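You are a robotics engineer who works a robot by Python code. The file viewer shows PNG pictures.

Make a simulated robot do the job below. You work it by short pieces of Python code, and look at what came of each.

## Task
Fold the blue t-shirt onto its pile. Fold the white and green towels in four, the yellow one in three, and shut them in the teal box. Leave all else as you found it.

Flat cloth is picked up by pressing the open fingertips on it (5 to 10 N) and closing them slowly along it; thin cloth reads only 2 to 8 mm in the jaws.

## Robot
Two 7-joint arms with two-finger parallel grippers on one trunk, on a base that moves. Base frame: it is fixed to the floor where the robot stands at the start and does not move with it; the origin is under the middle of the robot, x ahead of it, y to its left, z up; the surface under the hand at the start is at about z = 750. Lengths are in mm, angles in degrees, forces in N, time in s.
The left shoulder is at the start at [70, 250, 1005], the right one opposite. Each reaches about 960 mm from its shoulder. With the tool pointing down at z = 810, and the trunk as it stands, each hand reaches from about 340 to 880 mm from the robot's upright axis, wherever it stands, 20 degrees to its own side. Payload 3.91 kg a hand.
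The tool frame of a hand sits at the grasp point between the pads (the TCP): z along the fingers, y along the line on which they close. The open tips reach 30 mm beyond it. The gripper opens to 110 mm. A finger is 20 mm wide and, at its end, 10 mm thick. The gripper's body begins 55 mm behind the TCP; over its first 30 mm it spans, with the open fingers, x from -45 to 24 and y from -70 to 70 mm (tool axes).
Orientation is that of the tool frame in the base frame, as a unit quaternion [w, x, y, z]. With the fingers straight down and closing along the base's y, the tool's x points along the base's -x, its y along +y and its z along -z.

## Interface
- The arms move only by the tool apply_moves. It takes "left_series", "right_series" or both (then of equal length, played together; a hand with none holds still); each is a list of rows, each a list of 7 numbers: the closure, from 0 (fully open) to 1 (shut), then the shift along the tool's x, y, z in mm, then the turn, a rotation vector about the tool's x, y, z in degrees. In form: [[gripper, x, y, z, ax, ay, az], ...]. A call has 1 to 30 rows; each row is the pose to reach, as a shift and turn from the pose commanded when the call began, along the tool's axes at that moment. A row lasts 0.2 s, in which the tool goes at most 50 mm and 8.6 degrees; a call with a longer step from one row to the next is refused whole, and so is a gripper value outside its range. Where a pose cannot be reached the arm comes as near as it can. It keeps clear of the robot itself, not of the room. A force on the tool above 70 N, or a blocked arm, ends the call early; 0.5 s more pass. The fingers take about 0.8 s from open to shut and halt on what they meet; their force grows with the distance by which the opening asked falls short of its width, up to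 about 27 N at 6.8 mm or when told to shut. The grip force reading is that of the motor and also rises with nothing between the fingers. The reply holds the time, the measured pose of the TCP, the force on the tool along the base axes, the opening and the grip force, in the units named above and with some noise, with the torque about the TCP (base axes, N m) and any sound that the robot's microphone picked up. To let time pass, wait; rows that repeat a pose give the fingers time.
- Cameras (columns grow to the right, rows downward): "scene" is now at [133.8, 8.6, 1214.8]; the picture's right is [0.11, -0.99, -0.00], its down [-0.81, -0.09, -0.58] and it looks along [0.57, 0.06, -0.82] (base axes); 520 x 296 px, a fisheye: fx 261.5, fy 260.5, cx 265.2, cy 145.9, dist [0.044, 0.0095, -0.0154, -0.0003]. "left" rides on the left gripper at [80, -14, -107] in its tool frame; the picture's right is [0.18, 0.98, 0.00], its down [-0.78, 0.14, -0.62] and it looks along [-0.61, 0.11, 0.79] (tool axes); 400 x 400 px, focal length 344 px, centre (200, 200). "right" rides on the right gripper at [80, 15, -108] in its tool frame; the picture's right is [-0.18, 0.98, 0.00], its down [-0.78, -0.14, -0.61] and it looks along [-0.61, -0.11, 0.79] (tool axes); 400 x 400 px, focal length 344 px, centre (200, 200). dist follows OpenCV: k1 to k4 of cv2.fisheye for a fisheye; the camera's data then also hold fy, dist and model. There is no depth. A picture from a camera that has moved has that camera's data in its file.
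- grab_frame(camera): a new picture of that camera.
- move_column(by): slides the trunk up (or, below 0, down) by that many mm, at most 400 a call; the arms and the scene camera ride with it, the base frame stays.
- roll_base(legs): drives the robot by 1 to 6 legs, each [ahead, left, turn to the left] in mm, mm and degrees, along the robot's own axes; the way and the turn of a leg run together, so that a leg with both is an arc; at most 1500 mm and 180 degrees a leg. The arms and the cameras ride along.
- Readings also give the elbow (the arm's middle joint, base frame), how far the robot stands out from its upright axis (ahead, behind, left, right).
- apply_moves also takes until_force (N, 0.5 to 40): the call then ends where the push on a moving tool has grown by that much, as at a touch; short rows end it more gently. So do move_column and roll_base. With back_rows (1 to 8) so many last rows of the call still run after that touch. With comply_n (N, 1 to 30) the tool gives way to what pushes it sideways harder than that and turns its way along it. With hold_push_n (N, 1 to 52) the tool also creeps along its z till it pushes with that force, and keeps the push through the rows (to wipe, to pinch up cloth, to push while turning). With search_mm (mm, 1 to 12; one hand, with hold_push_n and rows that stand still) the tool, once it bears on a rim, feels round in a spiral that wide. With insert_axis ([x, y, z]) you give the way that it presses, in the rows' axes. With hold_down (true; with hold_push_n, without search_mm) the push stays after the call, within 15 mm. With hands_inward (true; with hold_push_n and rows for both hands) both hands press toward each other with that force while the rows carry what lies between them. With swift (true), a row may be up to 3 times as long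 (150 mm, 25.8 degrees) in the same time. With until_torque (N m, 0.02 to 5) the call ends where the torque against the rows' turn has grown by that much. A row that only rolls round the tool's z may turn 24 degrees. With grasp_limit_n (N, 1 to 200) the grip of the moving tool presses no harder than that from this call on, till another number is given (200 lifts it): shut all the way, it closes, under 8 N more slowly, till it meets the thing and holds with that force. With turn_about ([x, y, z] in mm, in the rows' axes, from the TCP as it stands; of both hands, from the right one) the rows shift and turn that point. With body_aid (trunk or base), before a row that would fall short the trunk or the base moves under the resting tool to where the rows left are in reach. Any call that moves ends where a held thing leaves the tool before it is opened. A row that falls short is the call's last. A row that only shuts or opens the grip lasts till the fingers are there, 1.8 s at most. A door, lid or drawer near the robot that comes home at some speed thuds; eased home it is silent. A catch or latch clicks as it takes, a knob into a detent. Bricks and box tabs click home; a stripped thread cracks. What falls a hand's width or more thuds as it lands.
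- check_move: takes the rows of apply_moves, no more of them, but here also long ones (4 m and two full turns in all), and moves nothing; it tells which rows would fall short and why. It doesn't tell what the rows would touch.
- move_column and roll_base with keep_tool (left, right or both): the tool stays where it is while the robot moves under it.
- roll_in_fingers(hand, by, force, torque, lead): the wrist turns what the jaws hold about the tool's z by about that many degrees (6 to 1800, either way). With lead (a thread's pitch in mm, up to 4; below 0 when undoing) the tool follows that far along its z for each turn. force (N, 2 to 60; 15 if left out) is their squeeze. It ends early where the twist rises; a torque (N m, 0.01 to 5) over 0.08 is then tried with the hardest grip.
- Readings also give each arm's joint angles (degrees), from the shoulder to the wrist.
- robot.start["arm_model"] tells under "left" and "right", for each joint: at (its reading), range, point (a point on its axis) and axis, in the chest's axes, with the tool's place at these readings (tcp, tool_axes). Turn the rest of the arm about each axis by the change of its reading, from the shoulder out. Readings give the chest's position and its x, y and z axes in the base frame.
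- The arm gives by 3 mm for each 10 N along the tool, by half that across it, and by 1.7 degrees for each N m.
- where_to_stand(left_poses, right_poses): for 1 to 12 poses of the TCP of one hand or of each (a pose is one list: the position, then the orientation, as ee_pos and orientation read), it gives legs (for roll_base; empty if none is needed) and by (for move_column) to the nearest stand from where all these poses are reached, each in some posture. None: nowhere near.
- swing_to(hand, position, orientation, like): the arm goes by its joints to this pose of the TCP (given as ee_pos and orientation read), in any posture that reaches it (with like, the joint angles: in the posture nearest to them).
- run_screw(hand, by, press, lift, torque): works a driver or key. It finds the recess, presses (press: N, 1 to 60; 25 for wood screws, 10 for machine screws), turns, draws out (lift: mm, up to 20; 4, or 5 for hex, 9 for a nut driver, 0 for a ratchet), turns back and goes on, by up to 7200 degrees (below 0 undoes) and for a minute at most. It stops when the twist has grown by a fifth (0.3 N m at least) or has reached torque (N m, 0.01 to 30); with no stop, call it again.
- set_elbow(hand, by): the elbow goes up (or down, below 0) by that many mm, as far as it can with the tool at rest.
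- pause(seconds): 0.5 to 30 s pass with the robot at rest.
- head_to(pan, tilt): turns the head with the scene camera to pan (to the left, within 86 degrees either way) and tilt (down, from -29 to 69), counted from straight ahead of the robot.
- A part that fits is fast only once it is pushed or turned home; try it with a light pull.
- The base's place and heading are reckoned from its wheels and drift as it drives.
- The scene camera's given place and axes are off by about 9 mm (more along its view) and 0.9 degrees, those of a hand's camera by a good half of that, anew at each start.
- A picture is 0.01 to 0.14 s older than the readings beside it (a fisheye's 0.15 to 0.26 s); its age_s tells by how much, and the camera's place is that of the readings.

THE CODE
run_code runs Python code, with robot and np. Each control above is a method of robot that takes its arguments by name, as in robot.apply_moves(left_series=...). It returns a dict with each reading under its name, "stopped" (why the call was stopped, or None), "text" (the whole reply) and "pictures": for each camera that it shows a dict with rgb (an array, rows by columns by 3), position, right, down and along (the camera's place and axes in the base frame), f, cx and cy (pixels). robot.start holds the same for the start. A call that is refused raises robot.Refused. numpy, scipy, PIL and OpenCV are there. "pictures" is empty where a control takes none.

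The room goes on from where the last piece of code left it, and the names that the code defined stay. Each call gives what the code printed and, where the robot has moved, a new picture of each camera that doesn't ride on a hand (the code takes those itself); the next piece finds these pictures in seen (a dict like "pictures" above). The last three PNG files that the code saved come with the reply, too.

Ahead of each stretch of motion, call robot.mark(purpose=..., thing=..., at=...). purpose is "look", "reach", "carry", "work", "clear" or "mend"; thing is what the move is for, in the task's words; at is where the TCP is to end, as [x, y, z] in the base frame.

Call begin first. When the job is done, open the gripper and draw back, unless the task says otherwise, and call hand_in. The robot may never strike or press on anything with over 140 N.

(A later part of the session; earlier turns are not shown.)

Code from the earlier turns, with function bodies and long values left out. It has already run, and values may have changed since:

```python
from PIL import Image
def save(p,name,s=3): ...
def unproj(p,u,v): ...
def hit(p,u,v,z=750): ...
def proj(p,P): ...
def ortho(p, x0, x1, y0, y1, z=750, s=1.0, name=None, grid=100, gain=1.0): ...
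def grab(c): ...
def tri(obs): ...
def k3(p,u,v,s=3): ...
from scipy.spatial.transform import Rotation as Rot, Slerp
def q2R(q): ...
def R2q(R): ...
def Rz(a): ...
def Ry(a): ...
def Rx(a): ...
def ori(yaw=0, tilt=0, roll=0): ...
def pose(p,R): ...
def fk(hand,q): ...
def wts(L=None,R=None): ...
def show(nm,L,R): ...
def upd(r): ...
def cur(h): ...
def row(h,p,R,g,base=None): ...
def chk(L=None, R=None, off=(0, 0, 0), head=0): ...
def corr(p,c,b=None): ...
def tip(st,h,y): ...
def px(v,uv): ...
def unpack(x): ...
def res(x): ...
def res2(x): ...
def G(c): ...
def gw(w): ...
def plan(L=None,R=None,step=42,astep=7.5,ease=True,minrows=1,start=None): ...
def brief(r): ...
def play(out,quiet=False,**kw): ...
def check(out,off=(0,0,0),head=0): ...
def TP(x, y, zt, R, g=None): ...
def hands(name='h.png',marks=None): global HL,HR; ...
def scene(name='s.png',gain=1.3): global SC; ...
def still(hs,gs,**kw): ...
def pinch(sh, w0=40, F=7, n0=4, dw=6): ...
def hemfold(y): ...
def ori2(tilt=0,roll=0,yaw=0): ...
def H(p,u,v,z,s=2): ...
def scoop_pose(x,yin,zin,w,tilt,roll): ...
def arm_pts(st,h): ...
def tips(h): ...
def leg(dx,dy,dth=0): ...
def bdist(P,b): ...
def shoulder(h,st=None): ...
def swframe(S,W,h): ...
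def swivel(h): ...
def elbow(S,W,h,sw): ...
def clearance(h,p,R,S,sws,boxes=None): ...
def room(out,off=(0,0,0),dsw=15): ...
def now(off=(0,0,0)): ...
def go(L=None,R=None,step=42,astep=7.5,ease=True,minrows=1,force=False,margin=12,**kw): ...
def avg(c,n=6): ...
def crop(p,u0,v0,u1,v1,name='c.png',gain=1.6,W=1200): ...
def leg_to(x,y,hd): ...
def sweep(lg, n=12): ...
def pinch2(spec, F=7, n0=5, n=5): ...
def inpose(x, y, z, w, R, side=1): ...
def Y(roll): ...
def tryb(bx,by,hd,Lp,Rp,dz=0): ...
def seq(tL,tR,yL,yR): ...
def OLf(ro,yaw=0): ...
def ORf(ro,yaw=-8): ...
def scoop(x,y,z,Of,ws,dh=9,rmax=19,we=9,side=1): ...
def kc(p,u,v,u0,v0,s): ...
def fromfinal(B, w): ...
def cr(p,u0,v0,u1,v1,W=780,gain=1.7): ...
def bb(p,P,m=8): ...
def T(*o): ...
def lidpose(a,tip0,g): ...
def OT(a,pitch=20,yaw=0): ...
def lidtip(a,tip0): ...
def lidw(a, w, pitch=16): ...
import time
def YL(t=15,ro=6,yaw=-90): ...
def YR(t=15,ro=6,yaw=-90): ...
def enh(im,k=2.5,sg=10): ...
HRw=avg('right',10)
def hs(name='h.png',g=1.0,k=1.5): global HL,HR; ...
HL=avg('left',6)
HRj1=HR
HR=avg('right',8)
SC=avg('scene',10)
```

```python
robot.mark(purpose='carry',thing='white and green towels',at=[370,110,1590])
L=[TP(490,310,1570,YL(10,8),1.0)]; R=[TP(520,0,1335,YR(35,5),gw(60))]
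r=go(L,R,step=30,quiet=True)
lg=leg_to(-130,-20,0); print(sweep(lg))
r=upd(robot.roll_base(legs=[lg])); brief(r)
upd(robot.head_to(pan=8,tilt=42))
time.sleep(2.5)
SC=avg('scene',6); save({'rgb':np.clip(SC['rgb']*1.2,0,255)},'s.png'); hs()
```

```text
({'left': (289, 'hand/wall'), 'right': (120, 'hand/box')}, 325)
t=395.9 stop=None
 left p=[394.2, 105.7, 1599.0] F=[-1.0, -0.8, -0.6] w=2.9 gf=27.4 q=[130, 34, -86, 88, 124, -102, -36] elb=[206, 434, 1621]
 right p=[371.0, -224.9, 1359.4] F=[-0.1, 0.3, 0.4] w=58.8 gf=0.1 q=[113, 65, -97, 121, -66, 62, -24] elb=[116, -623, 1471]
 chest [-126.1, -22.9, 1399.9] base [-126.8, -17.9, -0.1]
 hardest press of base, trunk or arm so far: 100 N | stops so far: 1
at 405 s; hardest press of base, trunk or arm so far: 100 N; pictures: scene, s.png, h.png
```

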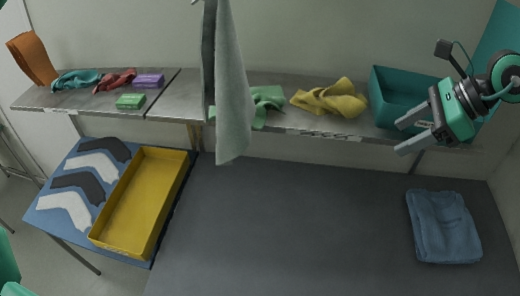

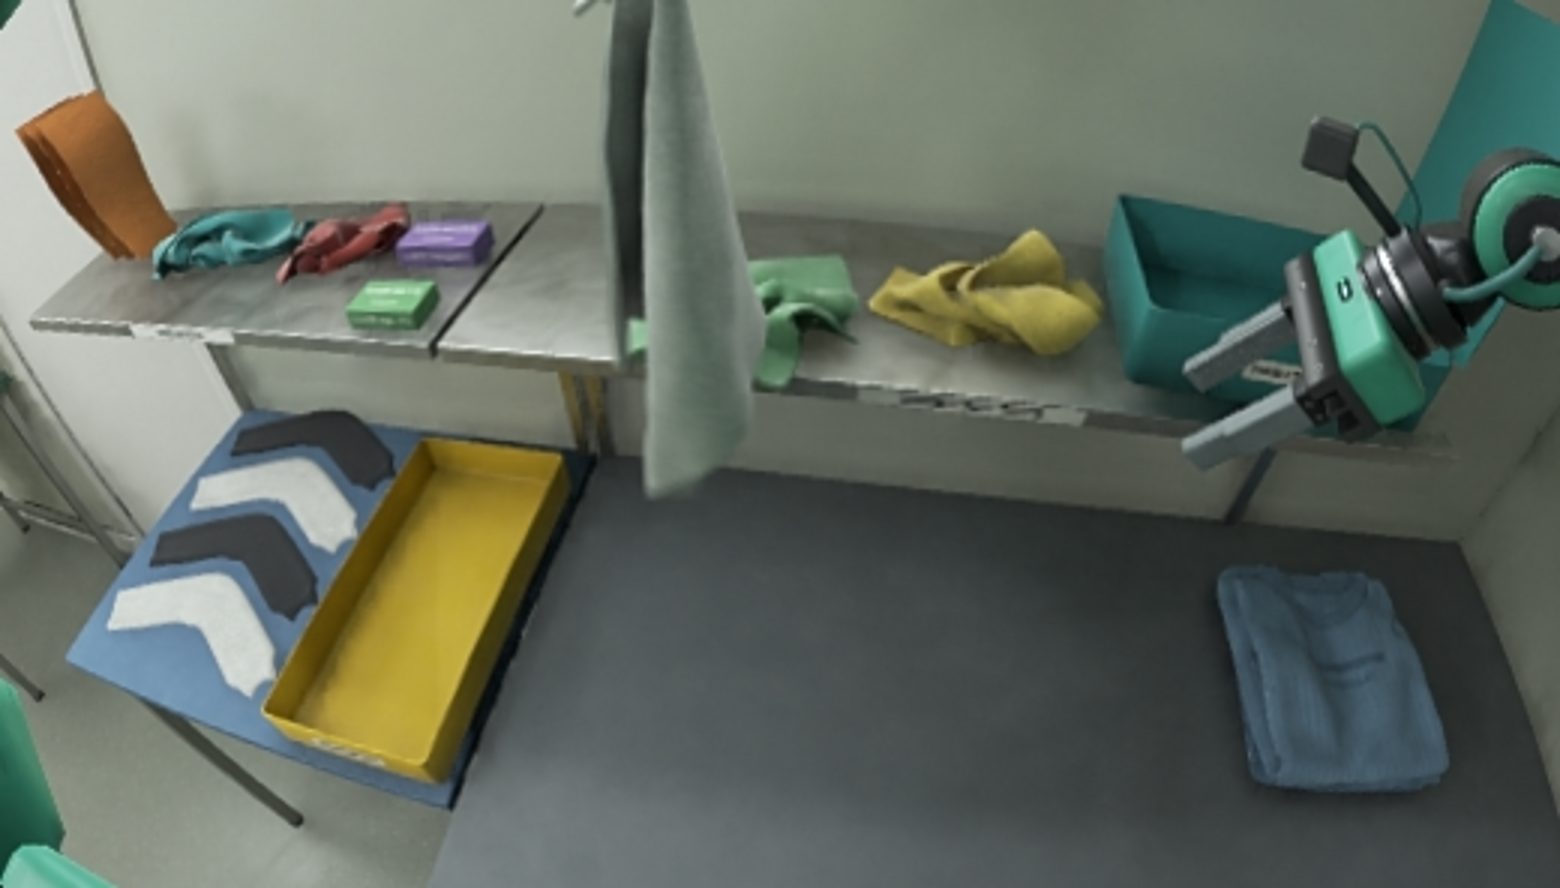

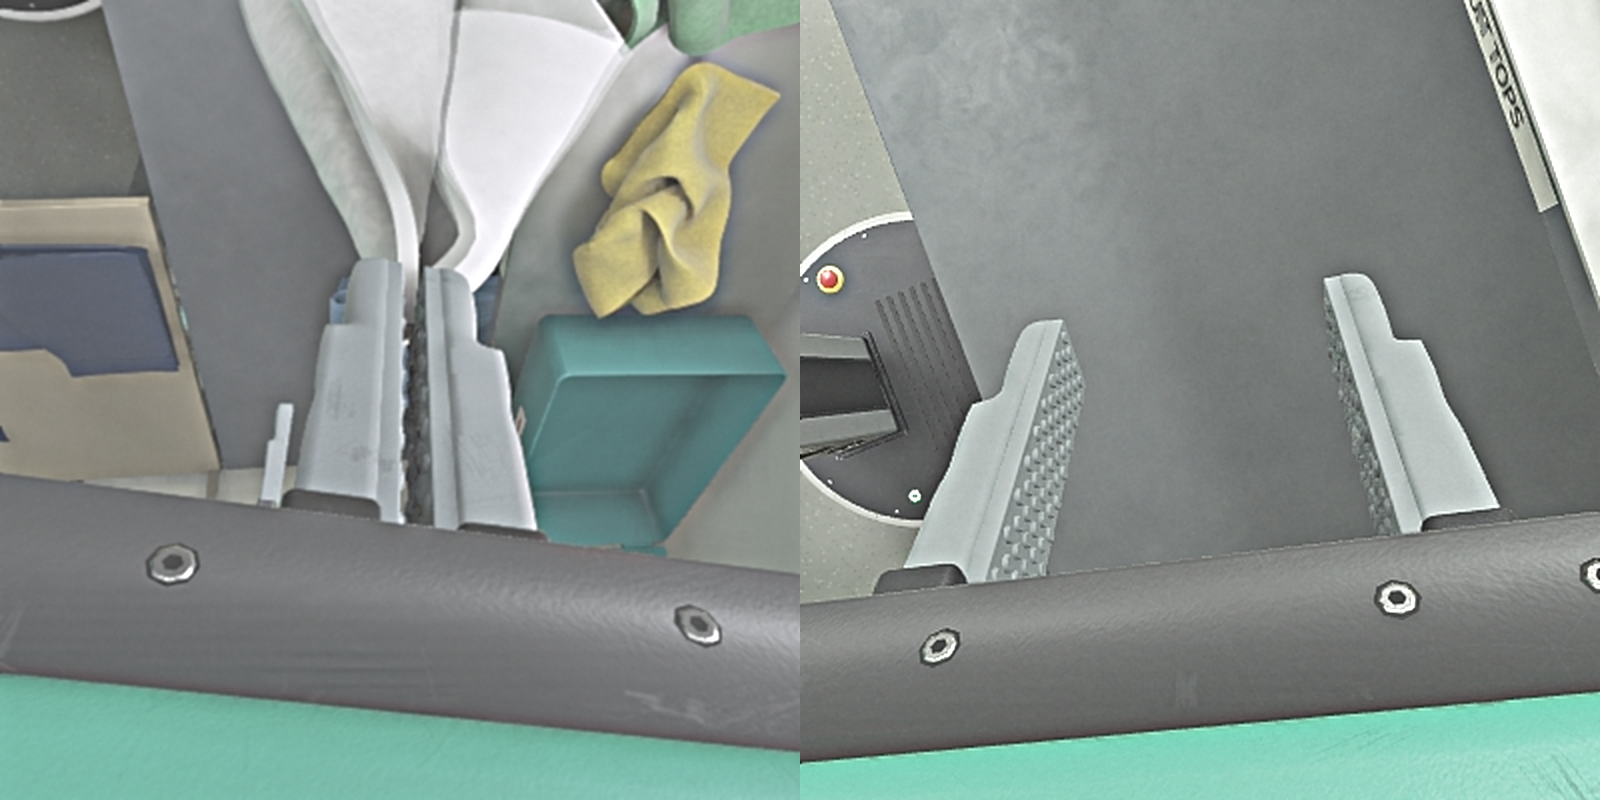

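```python
L=[TP(375,100,1660,YL(10,8),1.0),TP(330,80,1670,YL(10,8),1.0),TP(330,60,1560,YL(10,8),1.0)]
R=[TP(360,-200,1290,YR(45,5),gw(60)),TP(350,-190,1220,YR(55,5),gw(60)),TP(340,-190,1100,YR(68,0),gw(70))]
out=plan(L,R,step=22); print(len(out['left']),check(out),room(out))
r=go(L,R,step=22)
upd(robot.head_to(pan=0,tilt=52))
time.sleep(3)
SC=avg('scene',3); save({'rgb':np.clip(SC['rgb']*1.3,0,255)},'s.png'); hs()
```

```text
16 every row is in reach {'left': (376, 'hand/wall', 0), 'right': (118, 'upper/rshelf', 10)}
t=408.8 stop=None
 left p=[324.9, 64.6, 1587.6] F=[-0.7, -0.3, -0.5] w=2.9 gf=26.8 q=[134, 33, -87, 99, 128, -97, -15] elb=[189, 429, 1643]
 right p=[339.8, -217.4, 1111.2] F=[0.0, 0.3, 0.6] w=69.8 gf=0.0 q=[64, 68, -93, 112, -29, 39, -97] elb=[91, -634, 1325]
 chest [-124.4, -20.8, 1399.3] base [-126.6, -17.7, -0.1]
 left joints allow a turn about the tool's z of: [160.0, -210.0] | right joints allow a turn about the tool's z of: [300.0, -90.0] | hardest press of base, trunk or arm so far: 100 N | stops so far: 1
at 416 s; hardest press of base, trunk or arm so far: 100 N; pictures: scene, s.png, h.png
```

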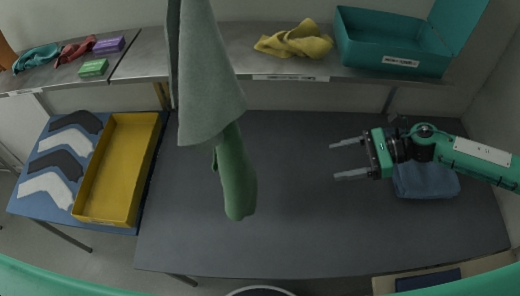

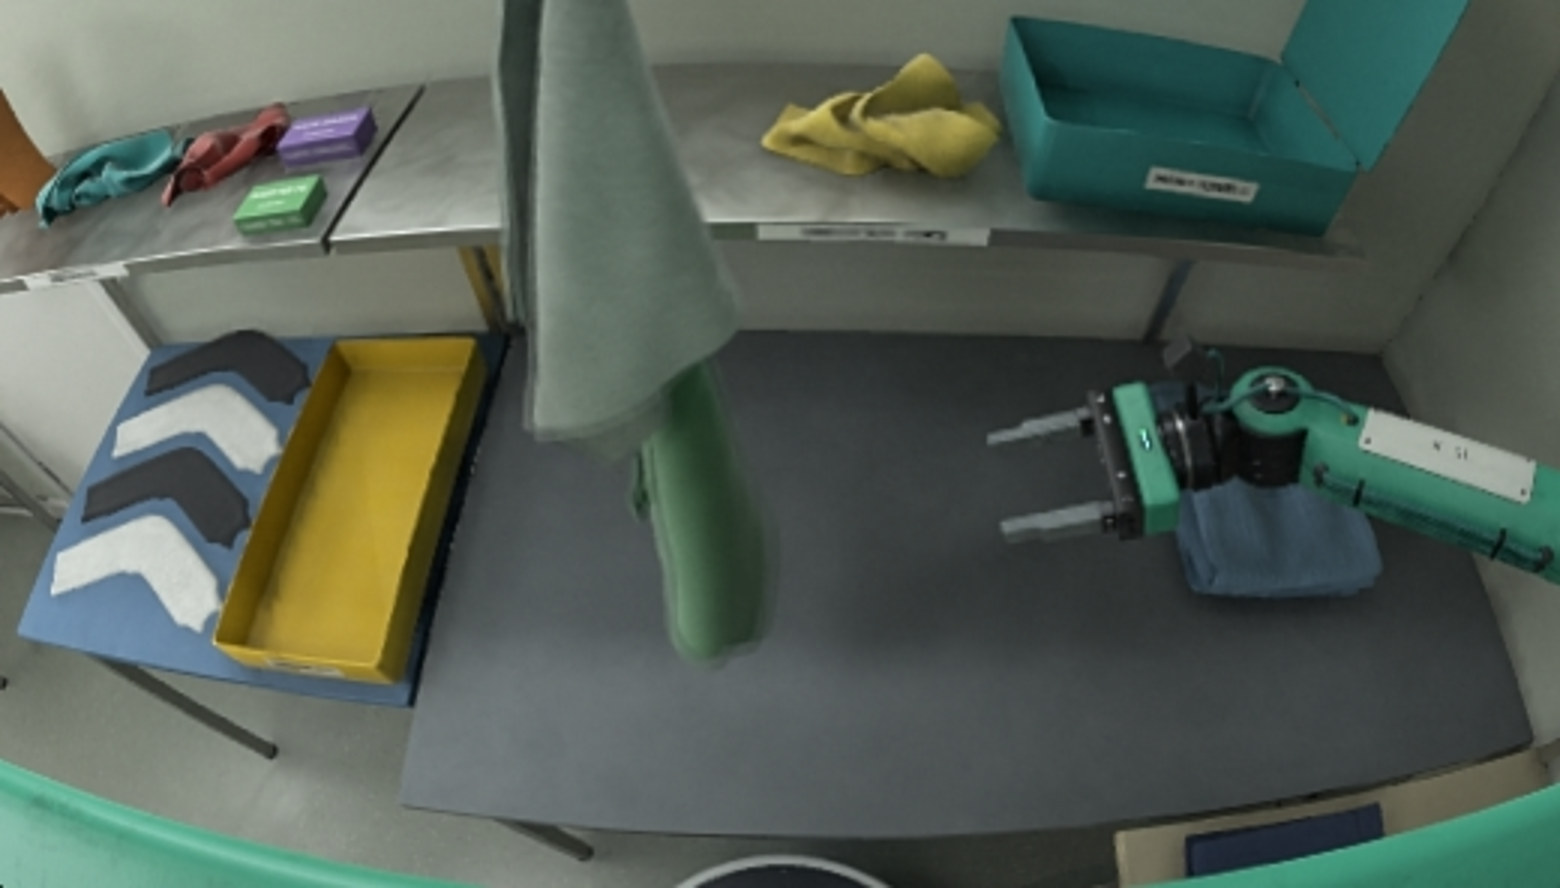

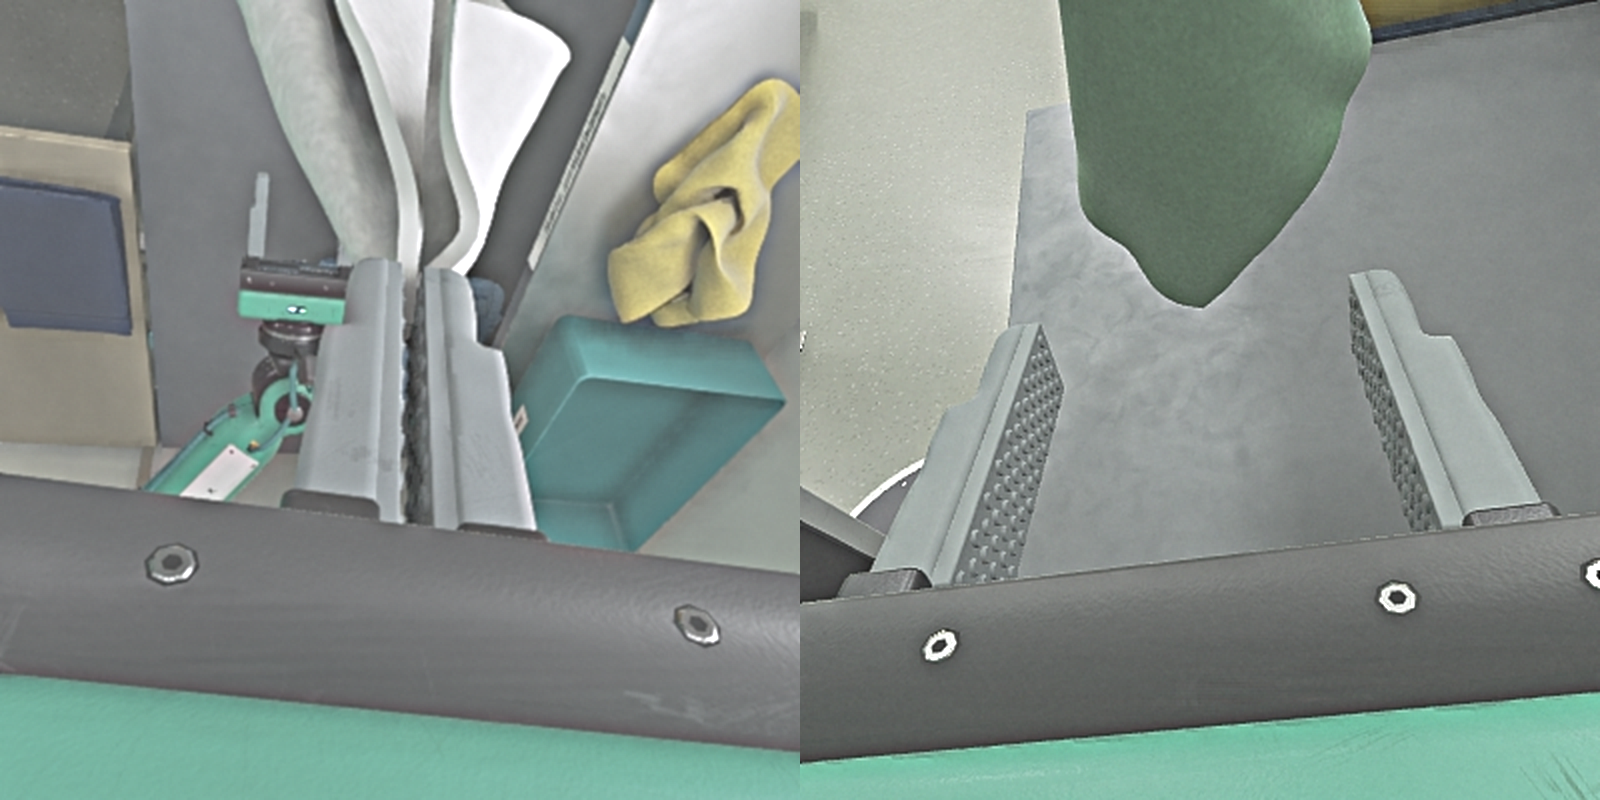

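```python
robot.mark(purpose='reach',thing='green towel',at=[340,-60,1050])
r=upd(robot.move_column(by=-190,keep_tool='both')); 
L=[TP(330,60,1560,ori(-25,8,0),1.0),TP(330,60,1560,ori(40,8,0),1.0)]
out=plan(L,None,astep=7); print(len(out['left']),check(out),room(out))
r=go(L,None,astep=7)
upd(robot.head_to(pan=0,tilt=42))
r=upd(robot.pause(seconds=3))
SC=avg('scene',2); save({'rgb':np.clip(SC['rgb']*1.3,0,255)},'s.png'); hs()
```

```text
20 every row is in reach {'left': (406, 'upper/shelf', 17)}
t=425.0 stop=None
 left p=[327.0, 58.2, 1588.8] F=[-1.1, -0.6, -1.1] w=2.9 gf=27.0 q=[165, 5, -130, 56, 155, -116, 77] elb=[57, 251, 1594]
 right p=[340.0, -217.4, 1111.0] F=[-0.2, 0.5, 0.6] w=69.8 gf=0.1 q=[86, 74, -89, 121, -32, 46, -71] elb=[70, -649, 1201]
 chest [-125.4, -21.5, 1210.0] base [-126.6, -17.7, -0.1]
 left joints allow a turn about the tool's z of: [250.0, -100.0] | hardest press of base, trunk or arm so far: 100 N | stops so far: 1
at 430 s; hardest press of base, trunk or arm so far: 100 N; pictures: scene, s.png, h.png
```

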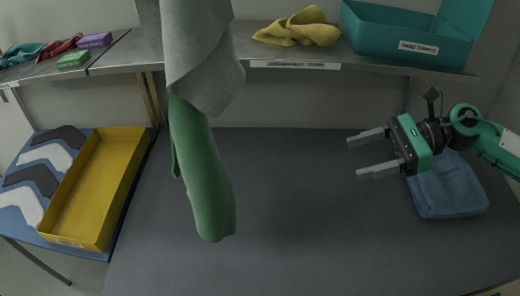

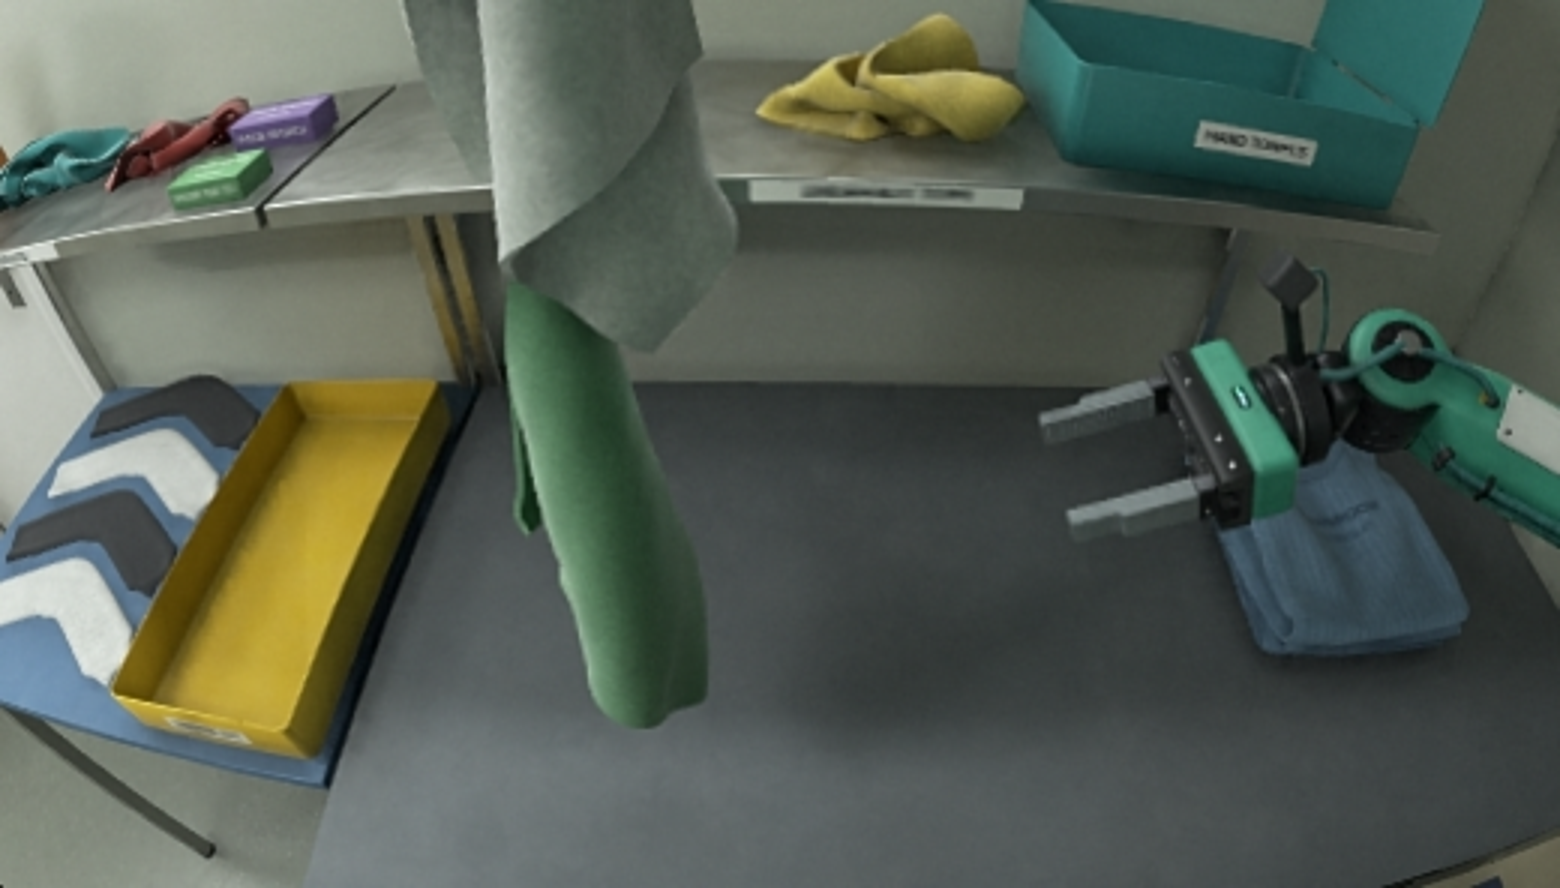

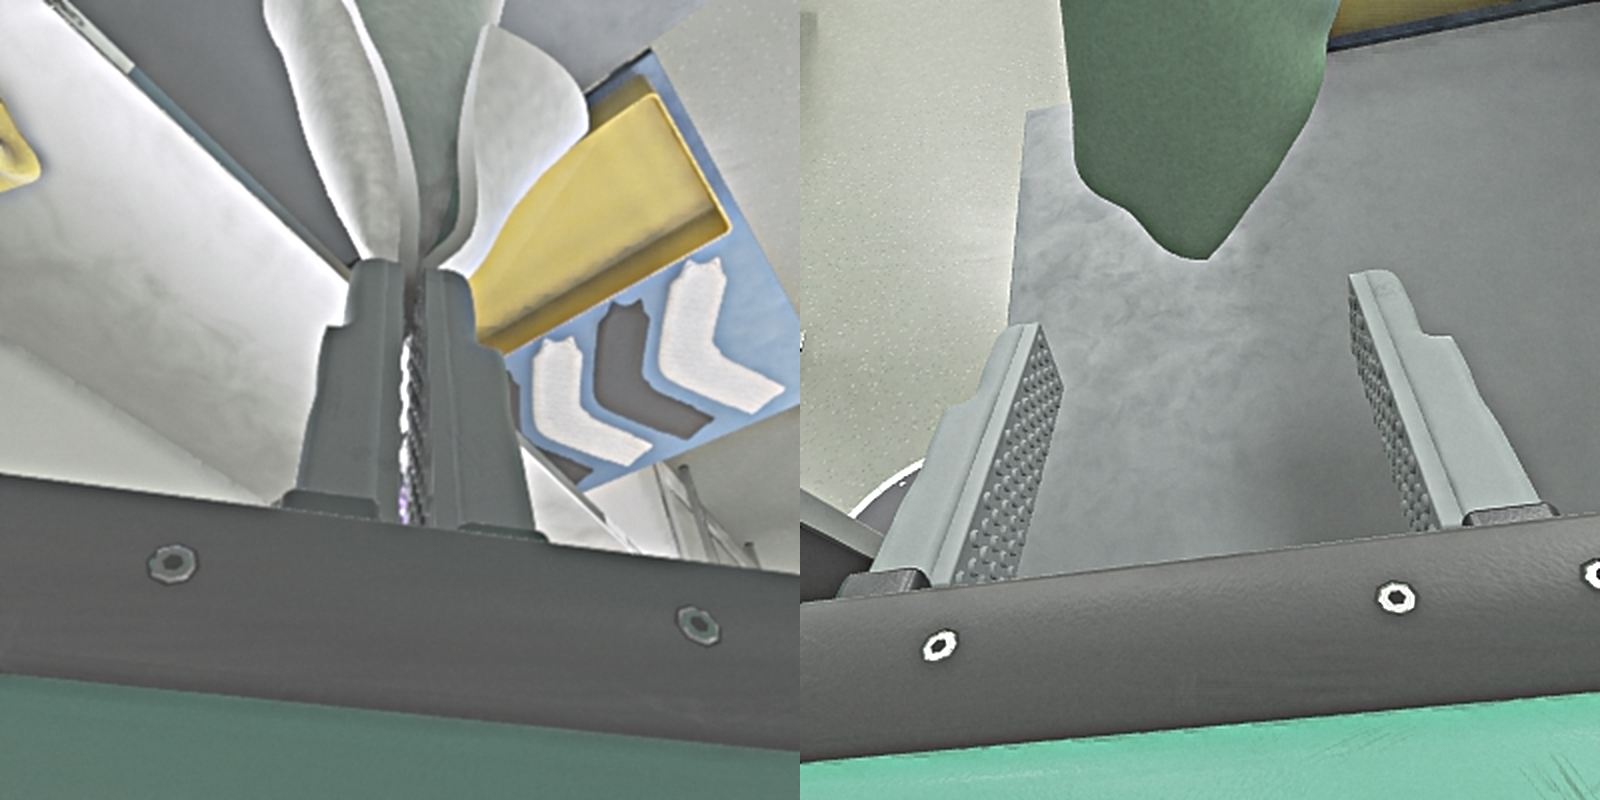

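```python
time.sleep(3)
SC=avg('scene',3); HR=avg('right',2)
print(T((SC,705/3,700/3),(HR,405/2,260/2)),T((SC,645/3,727/3),(HR,285/2,185/2)))
a=enh(cr(SC,140,60,270,260,650,1.6),1.8,15); b=enh(cr(HR,100,0,300,200,1000,1.4),1.8)
Image.fromarray(np.hstack([a[:1000],b[:1000]])).save('a.png')
```

```text
(array([321.1,  39. , 861.7]), [2.8, 2.8]) (array([258.3,  67.3, 927. ]), [4.3, 4.3])
at 430 s; hardest press of base, trunk or arm so far: 100 N; pictures: a.png
```

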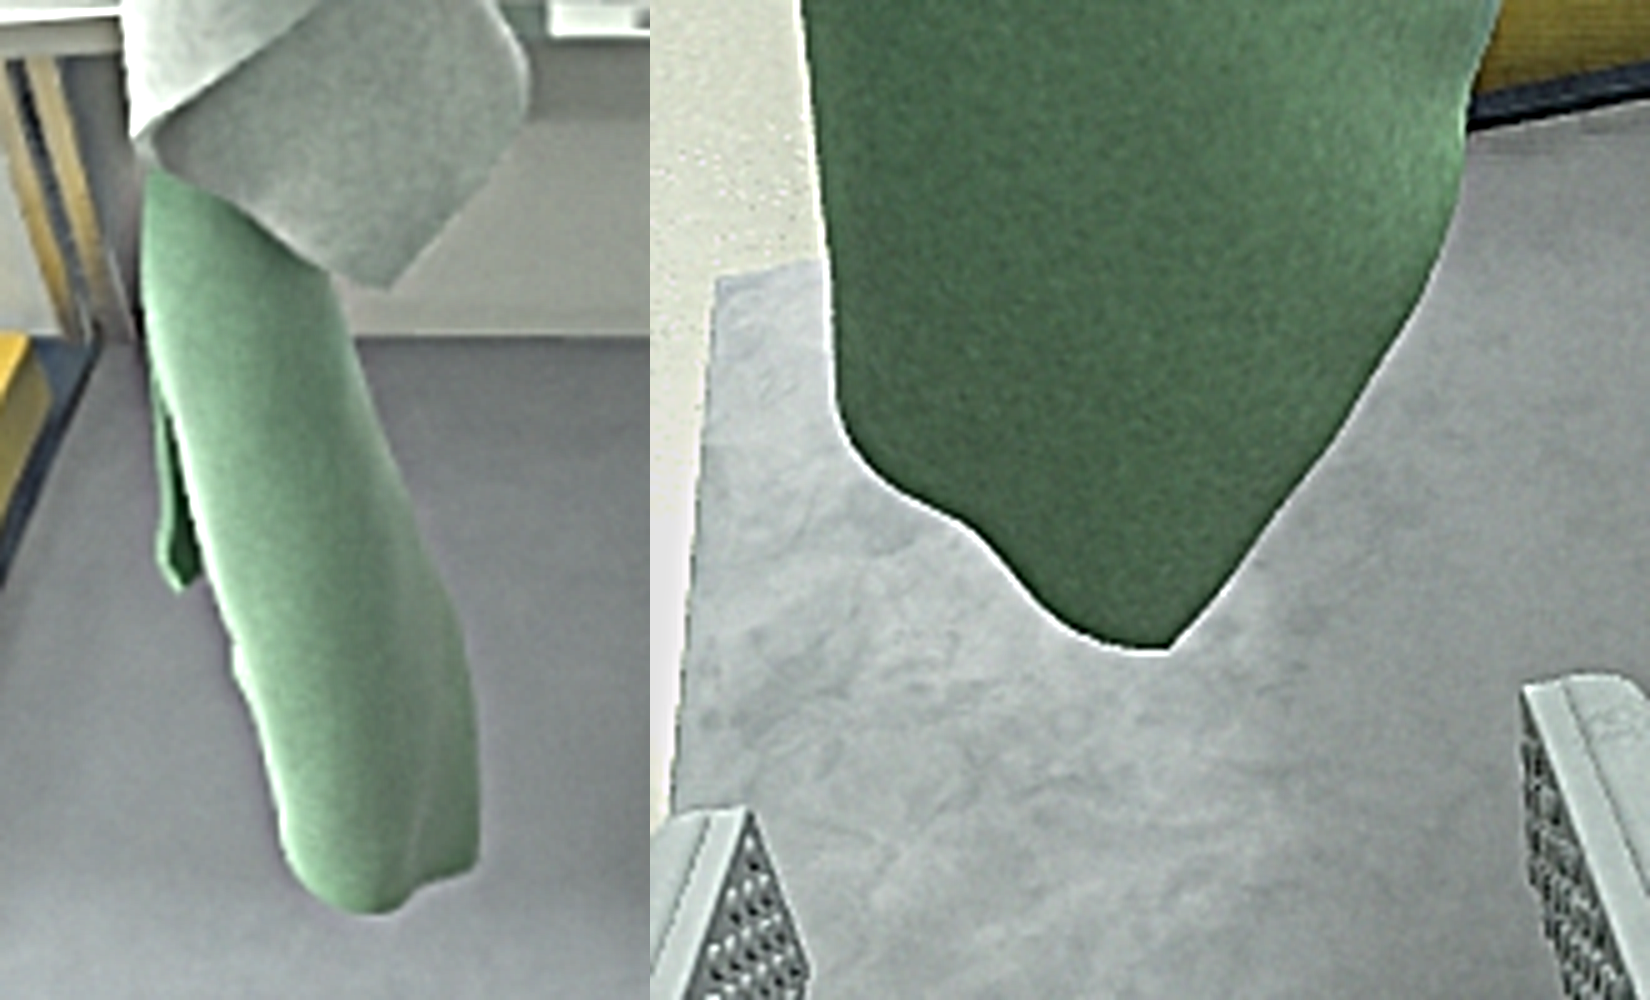

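```python
OLw=ori(45,0,0)
def Ol(lean,yaw=48): return Rot.from_rotvec(np.radians(lean)*np.array([-0.95,0.31,0])).as_matrix()@ori(yaw,0,0)
print(Ol(25)[:,2].round(2))
L0=[TP(440,310,1480,ori(45,8,0),1.0)]
L1=[TP(425,265,1405,Ol(0),1.0),TP(345,20,1150,Ol(8),1.0),TP(285,-170,950,Ol(18),1.0),TP(240,-325,790,Ol(26),1.0),TP(236,-340,768,Ol(26),1.0)]
R0=[TP(330,-330,1080,YR(50,0),gw(60))]
R1=[TP(330,-360,1070,YR(45,0),gw(60)),TP(330,-440,1020,YR(35,0),gw(60)),TP(320,-520,970,YR(25,0),gw(60)),TP(315,-560,940,YR(20,0),gw(60)),TP(315,-562,938,YR(20,0),gw(60))]
out=plan(L0+L1,R0+R1); print(len(out['left']),check(out),room(out))
```

```text
[-0.13 -0.4  -0.91]
49 every row is in reach {'left': (118, 'hand/shelf', 27), 'right': (89, 'upper/rshelf', 26)}
at 430 s; hardest press of base, trunk or arm so far: 100 N; pictures: scene
```

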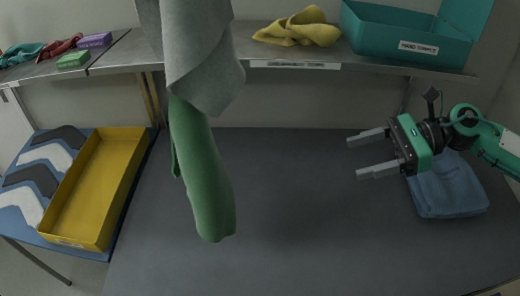

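```python
robot.mark(purpose='carry',thing='white and green towels',at=[240,-330,797])
r=go(L0,R0,step=36,quiet=True)
time.sleep(1.0)
r=go([TP(438,300,1440,Ol(0),1.0),TP(415,235,1375,Ol(2),1.0),TP(335,-10,1140,Ol(8),1.0)],[R1[0],R1[0],R1[1]],step=36)
SC=avg('scene',3); save({'rgb':np.clip(SC['rgb']*1.3,0,255)},'s.png')
```

```text
t=437.6 stop=None
 left p=[338.0, -7.9, 1170.0] F=[-0.5, -0.3, -0.7] w=2.9 gf=27.4 q=[135, 20, -118, 110, 133, -64, 119] elb=[219, 352, 1472]
 right p=[330.5, -455.9, 1043.4] F=[-0.1, 0.5, 0.5] w=61.0 gf=0.1 q=[89, 88, -90, 108, -57, 78, -75] elb=[-28, -669, 1209]
 chest [-125.1, -21.6, 1209.5] base [-126.6, -17.7, -0.1]
 left joints allow a turn about the tool's z of: [310.0, -80.0] | right joints allow a turn about the tool's z of: [240.0, -90.0] | hardest press of base, trunk or arm so far: 100 N | stops so far: 1
at 440 s; hardest press of base, trunk or arm so far: 100 N; pictures: scene, s.png
```

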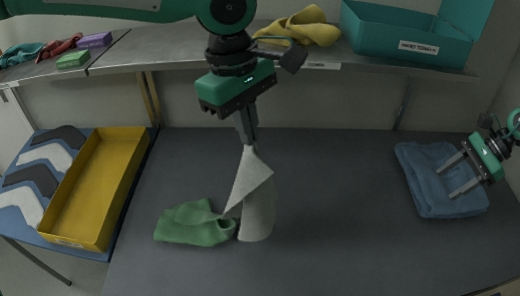

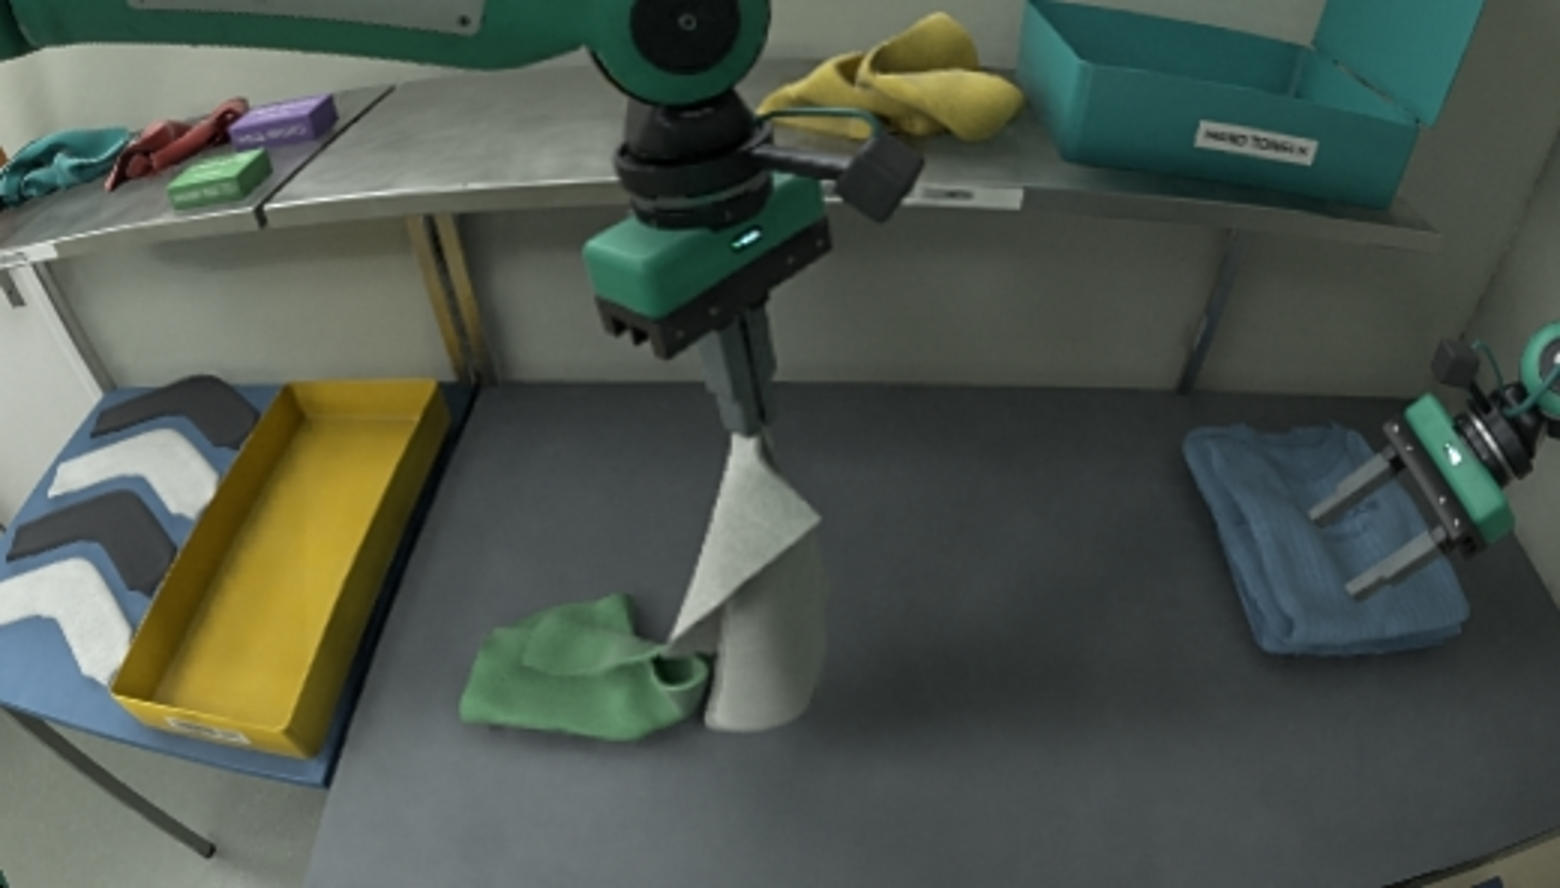

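```python
time.sleep(2)
SC=avg('scene',10); SCa=SC; HL=avg('left',4); HLa=HL
Image.fromarray(enh(cr(SC,145,130,290,255,1300,1.5),1.8,15)).save('a.png')
Image.fromarray(enh(cr(HL,0,0,400,280,1200,1.2),1.6)).save('b.png')
print(tips('left'))
```

```text
[ 336.85  -11.84 1141.29]
at 441 s; hardest press of base, trunk or arm so far: 100 N; pictures: a.png, b.png
```

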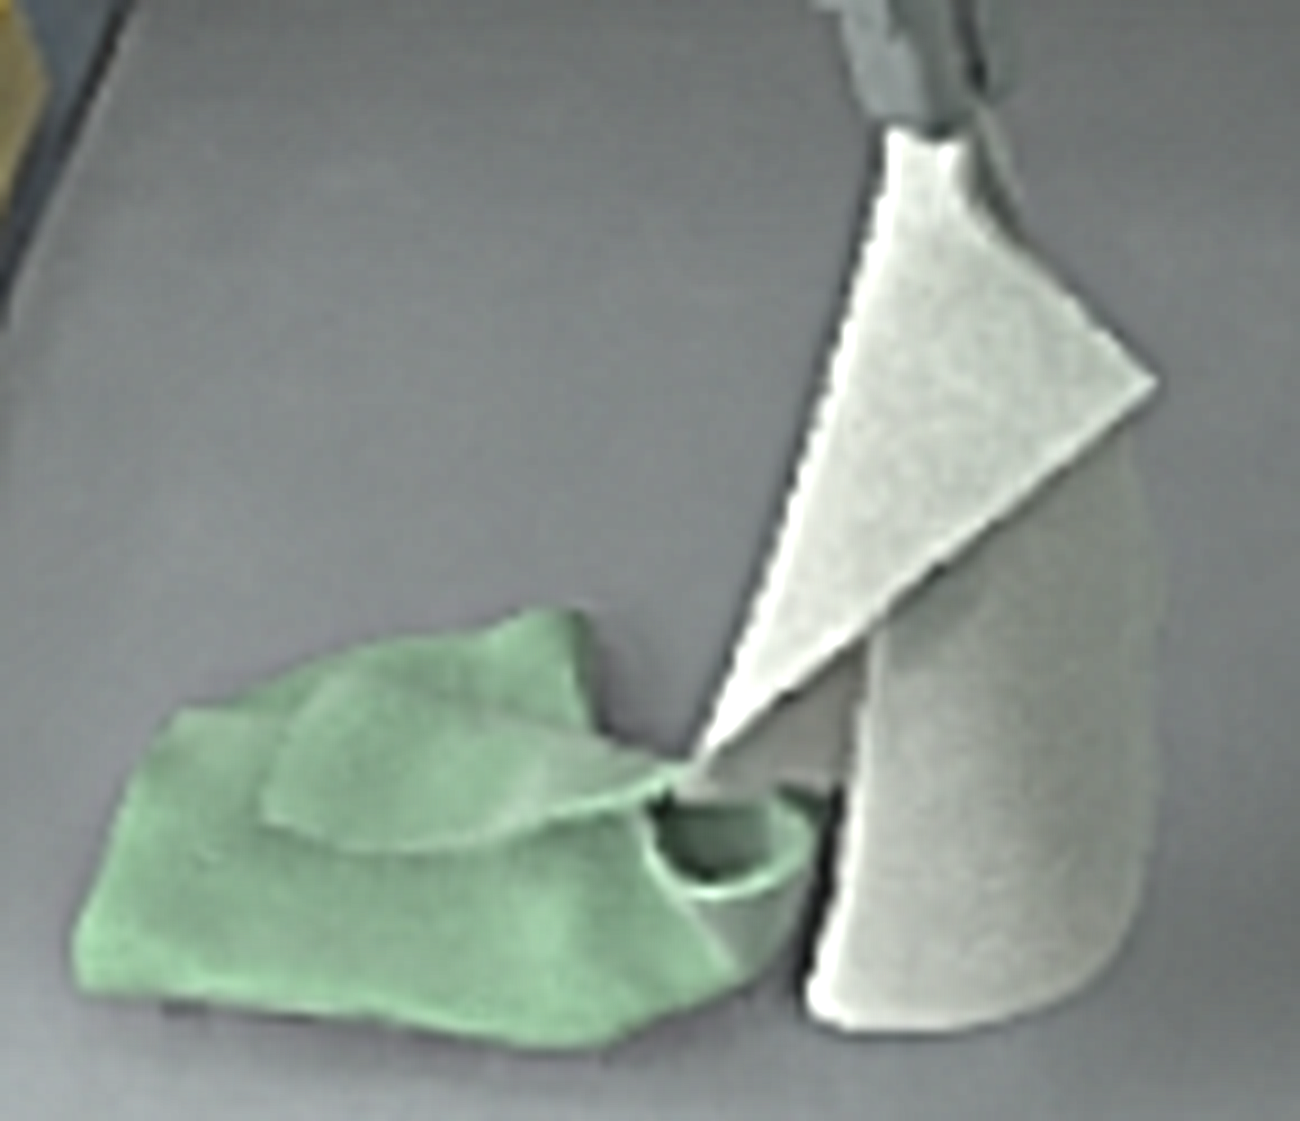

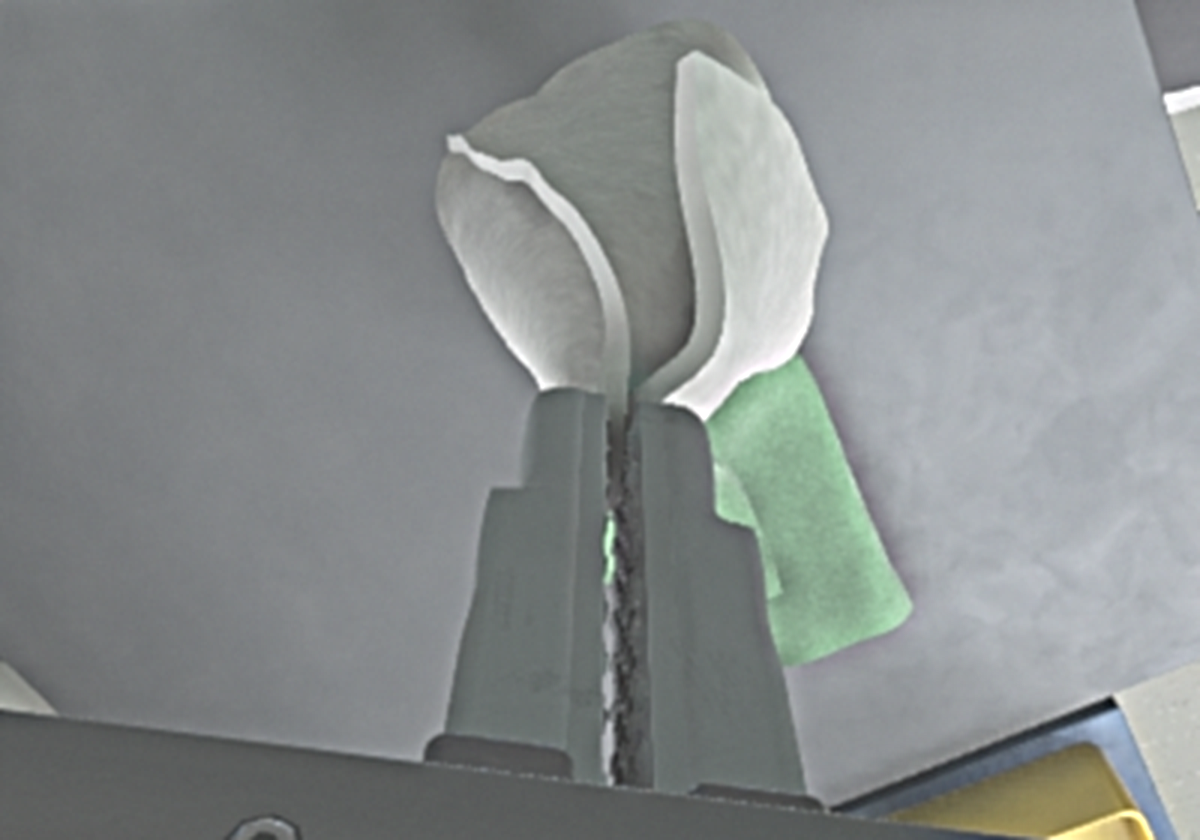

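```python
C1,e=T((SCa,274.0,172.4),(HLa,230,18.3)); print(C1,e, np.linalg.norm(C1-tips('left')))
# a point down the top edge
for u,v in((145+900/8.966,130+600/8.966),(222,216.4)):
    d=unproj(SCa,u-.5,v-.5)[0]; o=np.array(SCa['position'])
    print([ (o+d*t).round() for t in (520,560,600,640,680,720)])
print('link vs left cam',T((SCa,222,216.4),(HLa,790/3,362/3)),'edge',T((SCa,145+900/8.966,130+600/8.966),(HLa,815/3,200/3)))
Rg=ori(90,65,0); print(Rg.round(2))
R=[TP(320,-300,1070,ori(-150,-10,0)@Rx(0),gw(50)),TP(305,-110,1090,Rg,gw(40))]
```

```text
[ 302.9  -48.5 1108.7] [0.7, 0.7] 59.6552002552893
[array([ 325.,    5., 1007.]), array([348.,   8., 974.]), array([371.,  10., 942.]), array([394.,  13., 909.]), array([417.,  16., 876.]), array([440.,  19., 843.])]
[array([289.,  50., 990.]), array([309.,  56., 956.]), array([330.,  62., 922.]), array([350.,  68., 888.]), array([370.,  75., 854.]), array([390.,  81., 820.])]
link vs left cam (array([318.2,  58.4, 940.8]), [0.3, 0.3]) edge (array([ 294.2,   -3.4, 1049.2]), [4.7, 4.7])
[[-0.   -1.    0.  ]
 [-0.42  0.    0.91]
 [-0.91  0.   -0.42]]
at 441 s; hardest press of base, trunk or arm so far: 100 N; pictures: none, as the robot has not moved
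```

```python
Rg=ori(55,75,0); b=Rg[:,2]; print(b.round(2))
pre=C1-b*45; R0=cur('right')[1]
F=Slerp([0,1],Rot.from_matrix([R0,Rg@Rz(-180)]))
t0=tips('right')
W=[]
for t in(0.25,0.5,0.75,1.0):
    p=t0+(pre-t0)*t+np.array([-35,-25,0])*np.sin(np.pi*t)
    W.append(TP(*p,F(t).as_matrix()@Rz(180*t),gw(60-30*t)))
out=plan(None,W,astep=8); print(len(out['right']),check(out),room(out))
robot.mark(purpose='reach',thing='white towel',at=[300,-53,1110])
r=go(None,W,astep=8)
HR=avg('right',3); SC=avg('scene',3)
Image.fromarray(np.hstack([enh(cr(HR,0,0,400,400,800,1.1),1.5),cr(SC,215,90,365,240,800,1.5)])).save('h.png')
```

```text
[ 0.55  0.79 -0.26]
27 right hand would fall short: row 18, 19, 20, 21, 22, 23, 24, 25, 26, 27 (row 18: joint 4 at its end (1 is at the shoulder); short by 5.0 mm and 3.0 degrees; the last pose is in reach with the trunk moved by 150.0 mm; with body_aid the robot looks for a place from which the rows are in reach) {'right': (88, 'upper/rshelf', 1)}
Traceback (most recent call last):
  File "code141", line 11, in <module>
    r=go(None,W,astep=8)
  File "code49", line 33, in go
    if 'every row' not in c and not force: raise RuntimeError(c)
                                           ^^^^^^^^^^^^^^^^^^^^^
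RuntimeError: right hand would fall short: row 18, 19, 20, 21, 22, 23, 24, 25, 26, 27 (row 18: joint 4 at its end (1 is at the shoulder); short by 5.0 mm and 3.0 degrees; the last pose is in reach with the trunk moved by 150.0 mm; with body_aid the robot looks for a place from which the rows are in reach)
at 441 s; hardest press of base, trunk or arm so far: 100 N; pictures: scene
```

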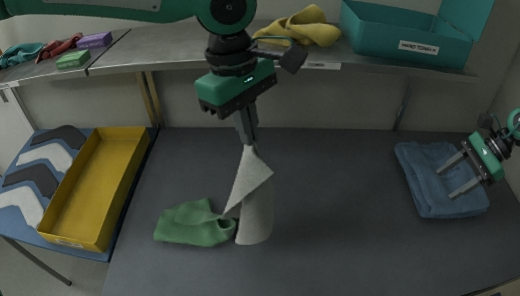

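```python
tl=tips('left'); RL=cur('left')[1]
C1p=tl+np.array([40,0,0])+Rz(30)@(C1-tl); Rg=ori(84,75,0); b=Rg[:,2]; pre=C1p-b*60
F=Slerp([0,1],Rot.from_matrix([R0,Rg@Rz(-180)]))
W=[];WL=[]
for t in(0.25,0.5,0.75,1.0):
    p=t0+(pre-t0)*t
    W.append(TP(*p,F(t).as_matrix()@Rz(180*t),gw(60-30*t)))
    s=min(1,t*2); WL.append(TP(*(tl+np.array([40*s,0,0])),Rz(30*s)@RL,1.0))
out=plan(WL,W,astep=8); print(len(out['right']),check(out),room(out))
r=go(WL,W,astep=8)
time.sleep(1.5)
HR=avg('right',3); SC=avg('scene',3); HL=avg('left',3)
Image.fromarray(np.hstack([enh(cr(HR,0,0,400,400,800,1.1),1.5),cr(SC,215,90,365,240,800,1.5)])).save('h.png')
Image.fromarray(enh(cr(HL,0,0,400,280,1200,1.2),1.6)).save('b.png')
```

```text
25 right hand would fall short: row 24, 25 (row 24: joint 7 at its end (1 is at the shoulder); short by 1.0 mm and 34.0 degrees; another posture of the arm reaches the last pose; with body_aid the robot looks for a place from which the rows are in reach) {'left': (95, 'hand/shelf', 10), 'right': (90, 'upper/rshelf', 0)}
Traceback (most recent call last):
  File "code142", line 10, in <module>
    r=go(WL,W,astep=8)
  File "code49", line 33, in go
    if 'every row' not in c and not force: raise RuntimeError(c)
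                                           ^^^^^^^^^^^^^^^^^^^^^
RuntimeError: right hand would fall short: row 24, 25 (row 24: joint 7 at its end (1 is at the shoulder); short by 1.0 mm and 34.0 degrees; another posture of the arm reaches the last pose; with body_aid the robot looks for a place from which the rows are in reach)
at 441 s; hardest press of base, trunk or arm so far: 100 N; pictures: scene
```

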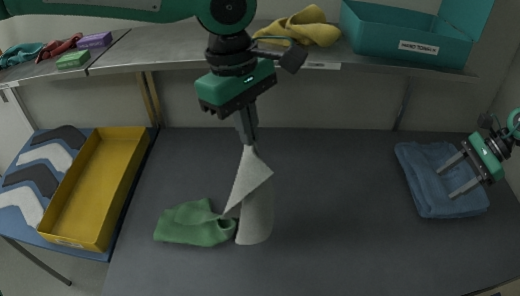

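```python
def mk(az,ti,turn=30,dx=40):
    C=tl+np.array([dx,0,0])+Rz(turn)@(C1-tl); Rg=ori(az,ti,0); b=Rg[:,2]; pre=C-b*60
    F=Slerp([0,1],Rot.from_matrix([R0,Rg@Rz(-180)])); W=[];WL=[]
    for t in(0.25,0.5,0.75,1.0):
        W.append(TP(*(t0+(pre-t0)*t),F(t).as_matrix()@Rz(180*t),gw(60-30*t)))
        s=min(1,t*2); WL.append(TP(*(tl+np.array([dx*s,0,0])),Rz(turn*s)@RL,1.0))
    return WL,W,C,Rg
for az in(84,95,105):
  for ti in(45,55,65,75):
    WL,W,C,Rg=mk(az,ti); o=plan(None,W,astep=8)['right'][::2]
    ex=[TP(*(C+Rg[:,2]*22),Rg),TP(380,-200,1100,ori(90,35,0)),TP(380,-300,1100,ori(90,25,0)),TP(260,-300,780,ori(90,25,0)),TP(560,-300,780,ori(90,25,0))]
    print(az,ti,chk(None,o+[W[-1]]+ex)[:150])
```

```text
84 45 right hand would fall short: row 13, 14, 15, 16, 17, 18, 19 (row 13: joint 7 at its end (1 is at the shoulder); short by 1.0 mm and 18.0 degrees; anot
84 55 right hand would fall short: row 13, 14, 15, 16, 17, 18, 19 (row 13: joint 7 at its end (1 is at the shoulder); short by 1.0 mm and 22.0 degrees; anot
84 65 right hand would fall short: row 13, 14, 15, 16, 17, 18, 19 (row 13: joint 7 at its end (1 is at the shoulder); short by 2.0 mm and 27.0 degrees; anot
84 75 right hand would fall short: row 13, 14, 15, 16, 17, 18, 19 (row 13: joint 7 at its end (1 is at the shoulder); short by 2.0 mm and 32.0 degrees; anot
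95 45 right hand would fall short: row 15, 16, 17, 18 (row 15: joint 7 at its end (1 is at the shoulder); short by 14.0 mm and 33.0 degrees; another posture
95 55 right hand would fall short: row 15, 16, 17, 18 (row 15: joint 7 at its end (1 is at the shoulder); short by 14.0 mm and 33.0 degrees; another posture
95 65 right hand would fall short: row 15, 16, 17, 18 (row 15: joint 7 at its end (1 is at the shoulder); short by 14.0 mm and 33.0 degrees; another posture
95 75 right hand would fall short: row 15, 16, 17, 18 (row 15: joint 6, 7 at its end (1 is at the shoulder); short by 14.0 mm and 34.0 degrees; another post
105 45 right hand would fall short: row 15, 16, 17, 18 (row 15: joint 7 at its end (1 is at the shoulder); short by 14.0 mm and 33.0 degrees; another posture
105 55 right hand would fall short: row 15, 16, 17, 18 (row 15: joint 7 at its end (1 is at the shoulder); short by 15.0 mm and 33.0 degrees; another posture
105 65 right hand would fall short: row 15, 16, 17, 18 (row 15: joint 7 at its end (1 is at the shoulder); short by 15.0 mm and 33.0 degrees; another posture
105 75 right hand would fall short: row 15, 16, 17, 18 (row 15: joint 7 at its end (1 is at the shoulder); short by 14.0 mm and 33.0 degrees; another posture
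at 441 s; hardest press of base, trunk or arm so far: 100 N; pictures: scene
```

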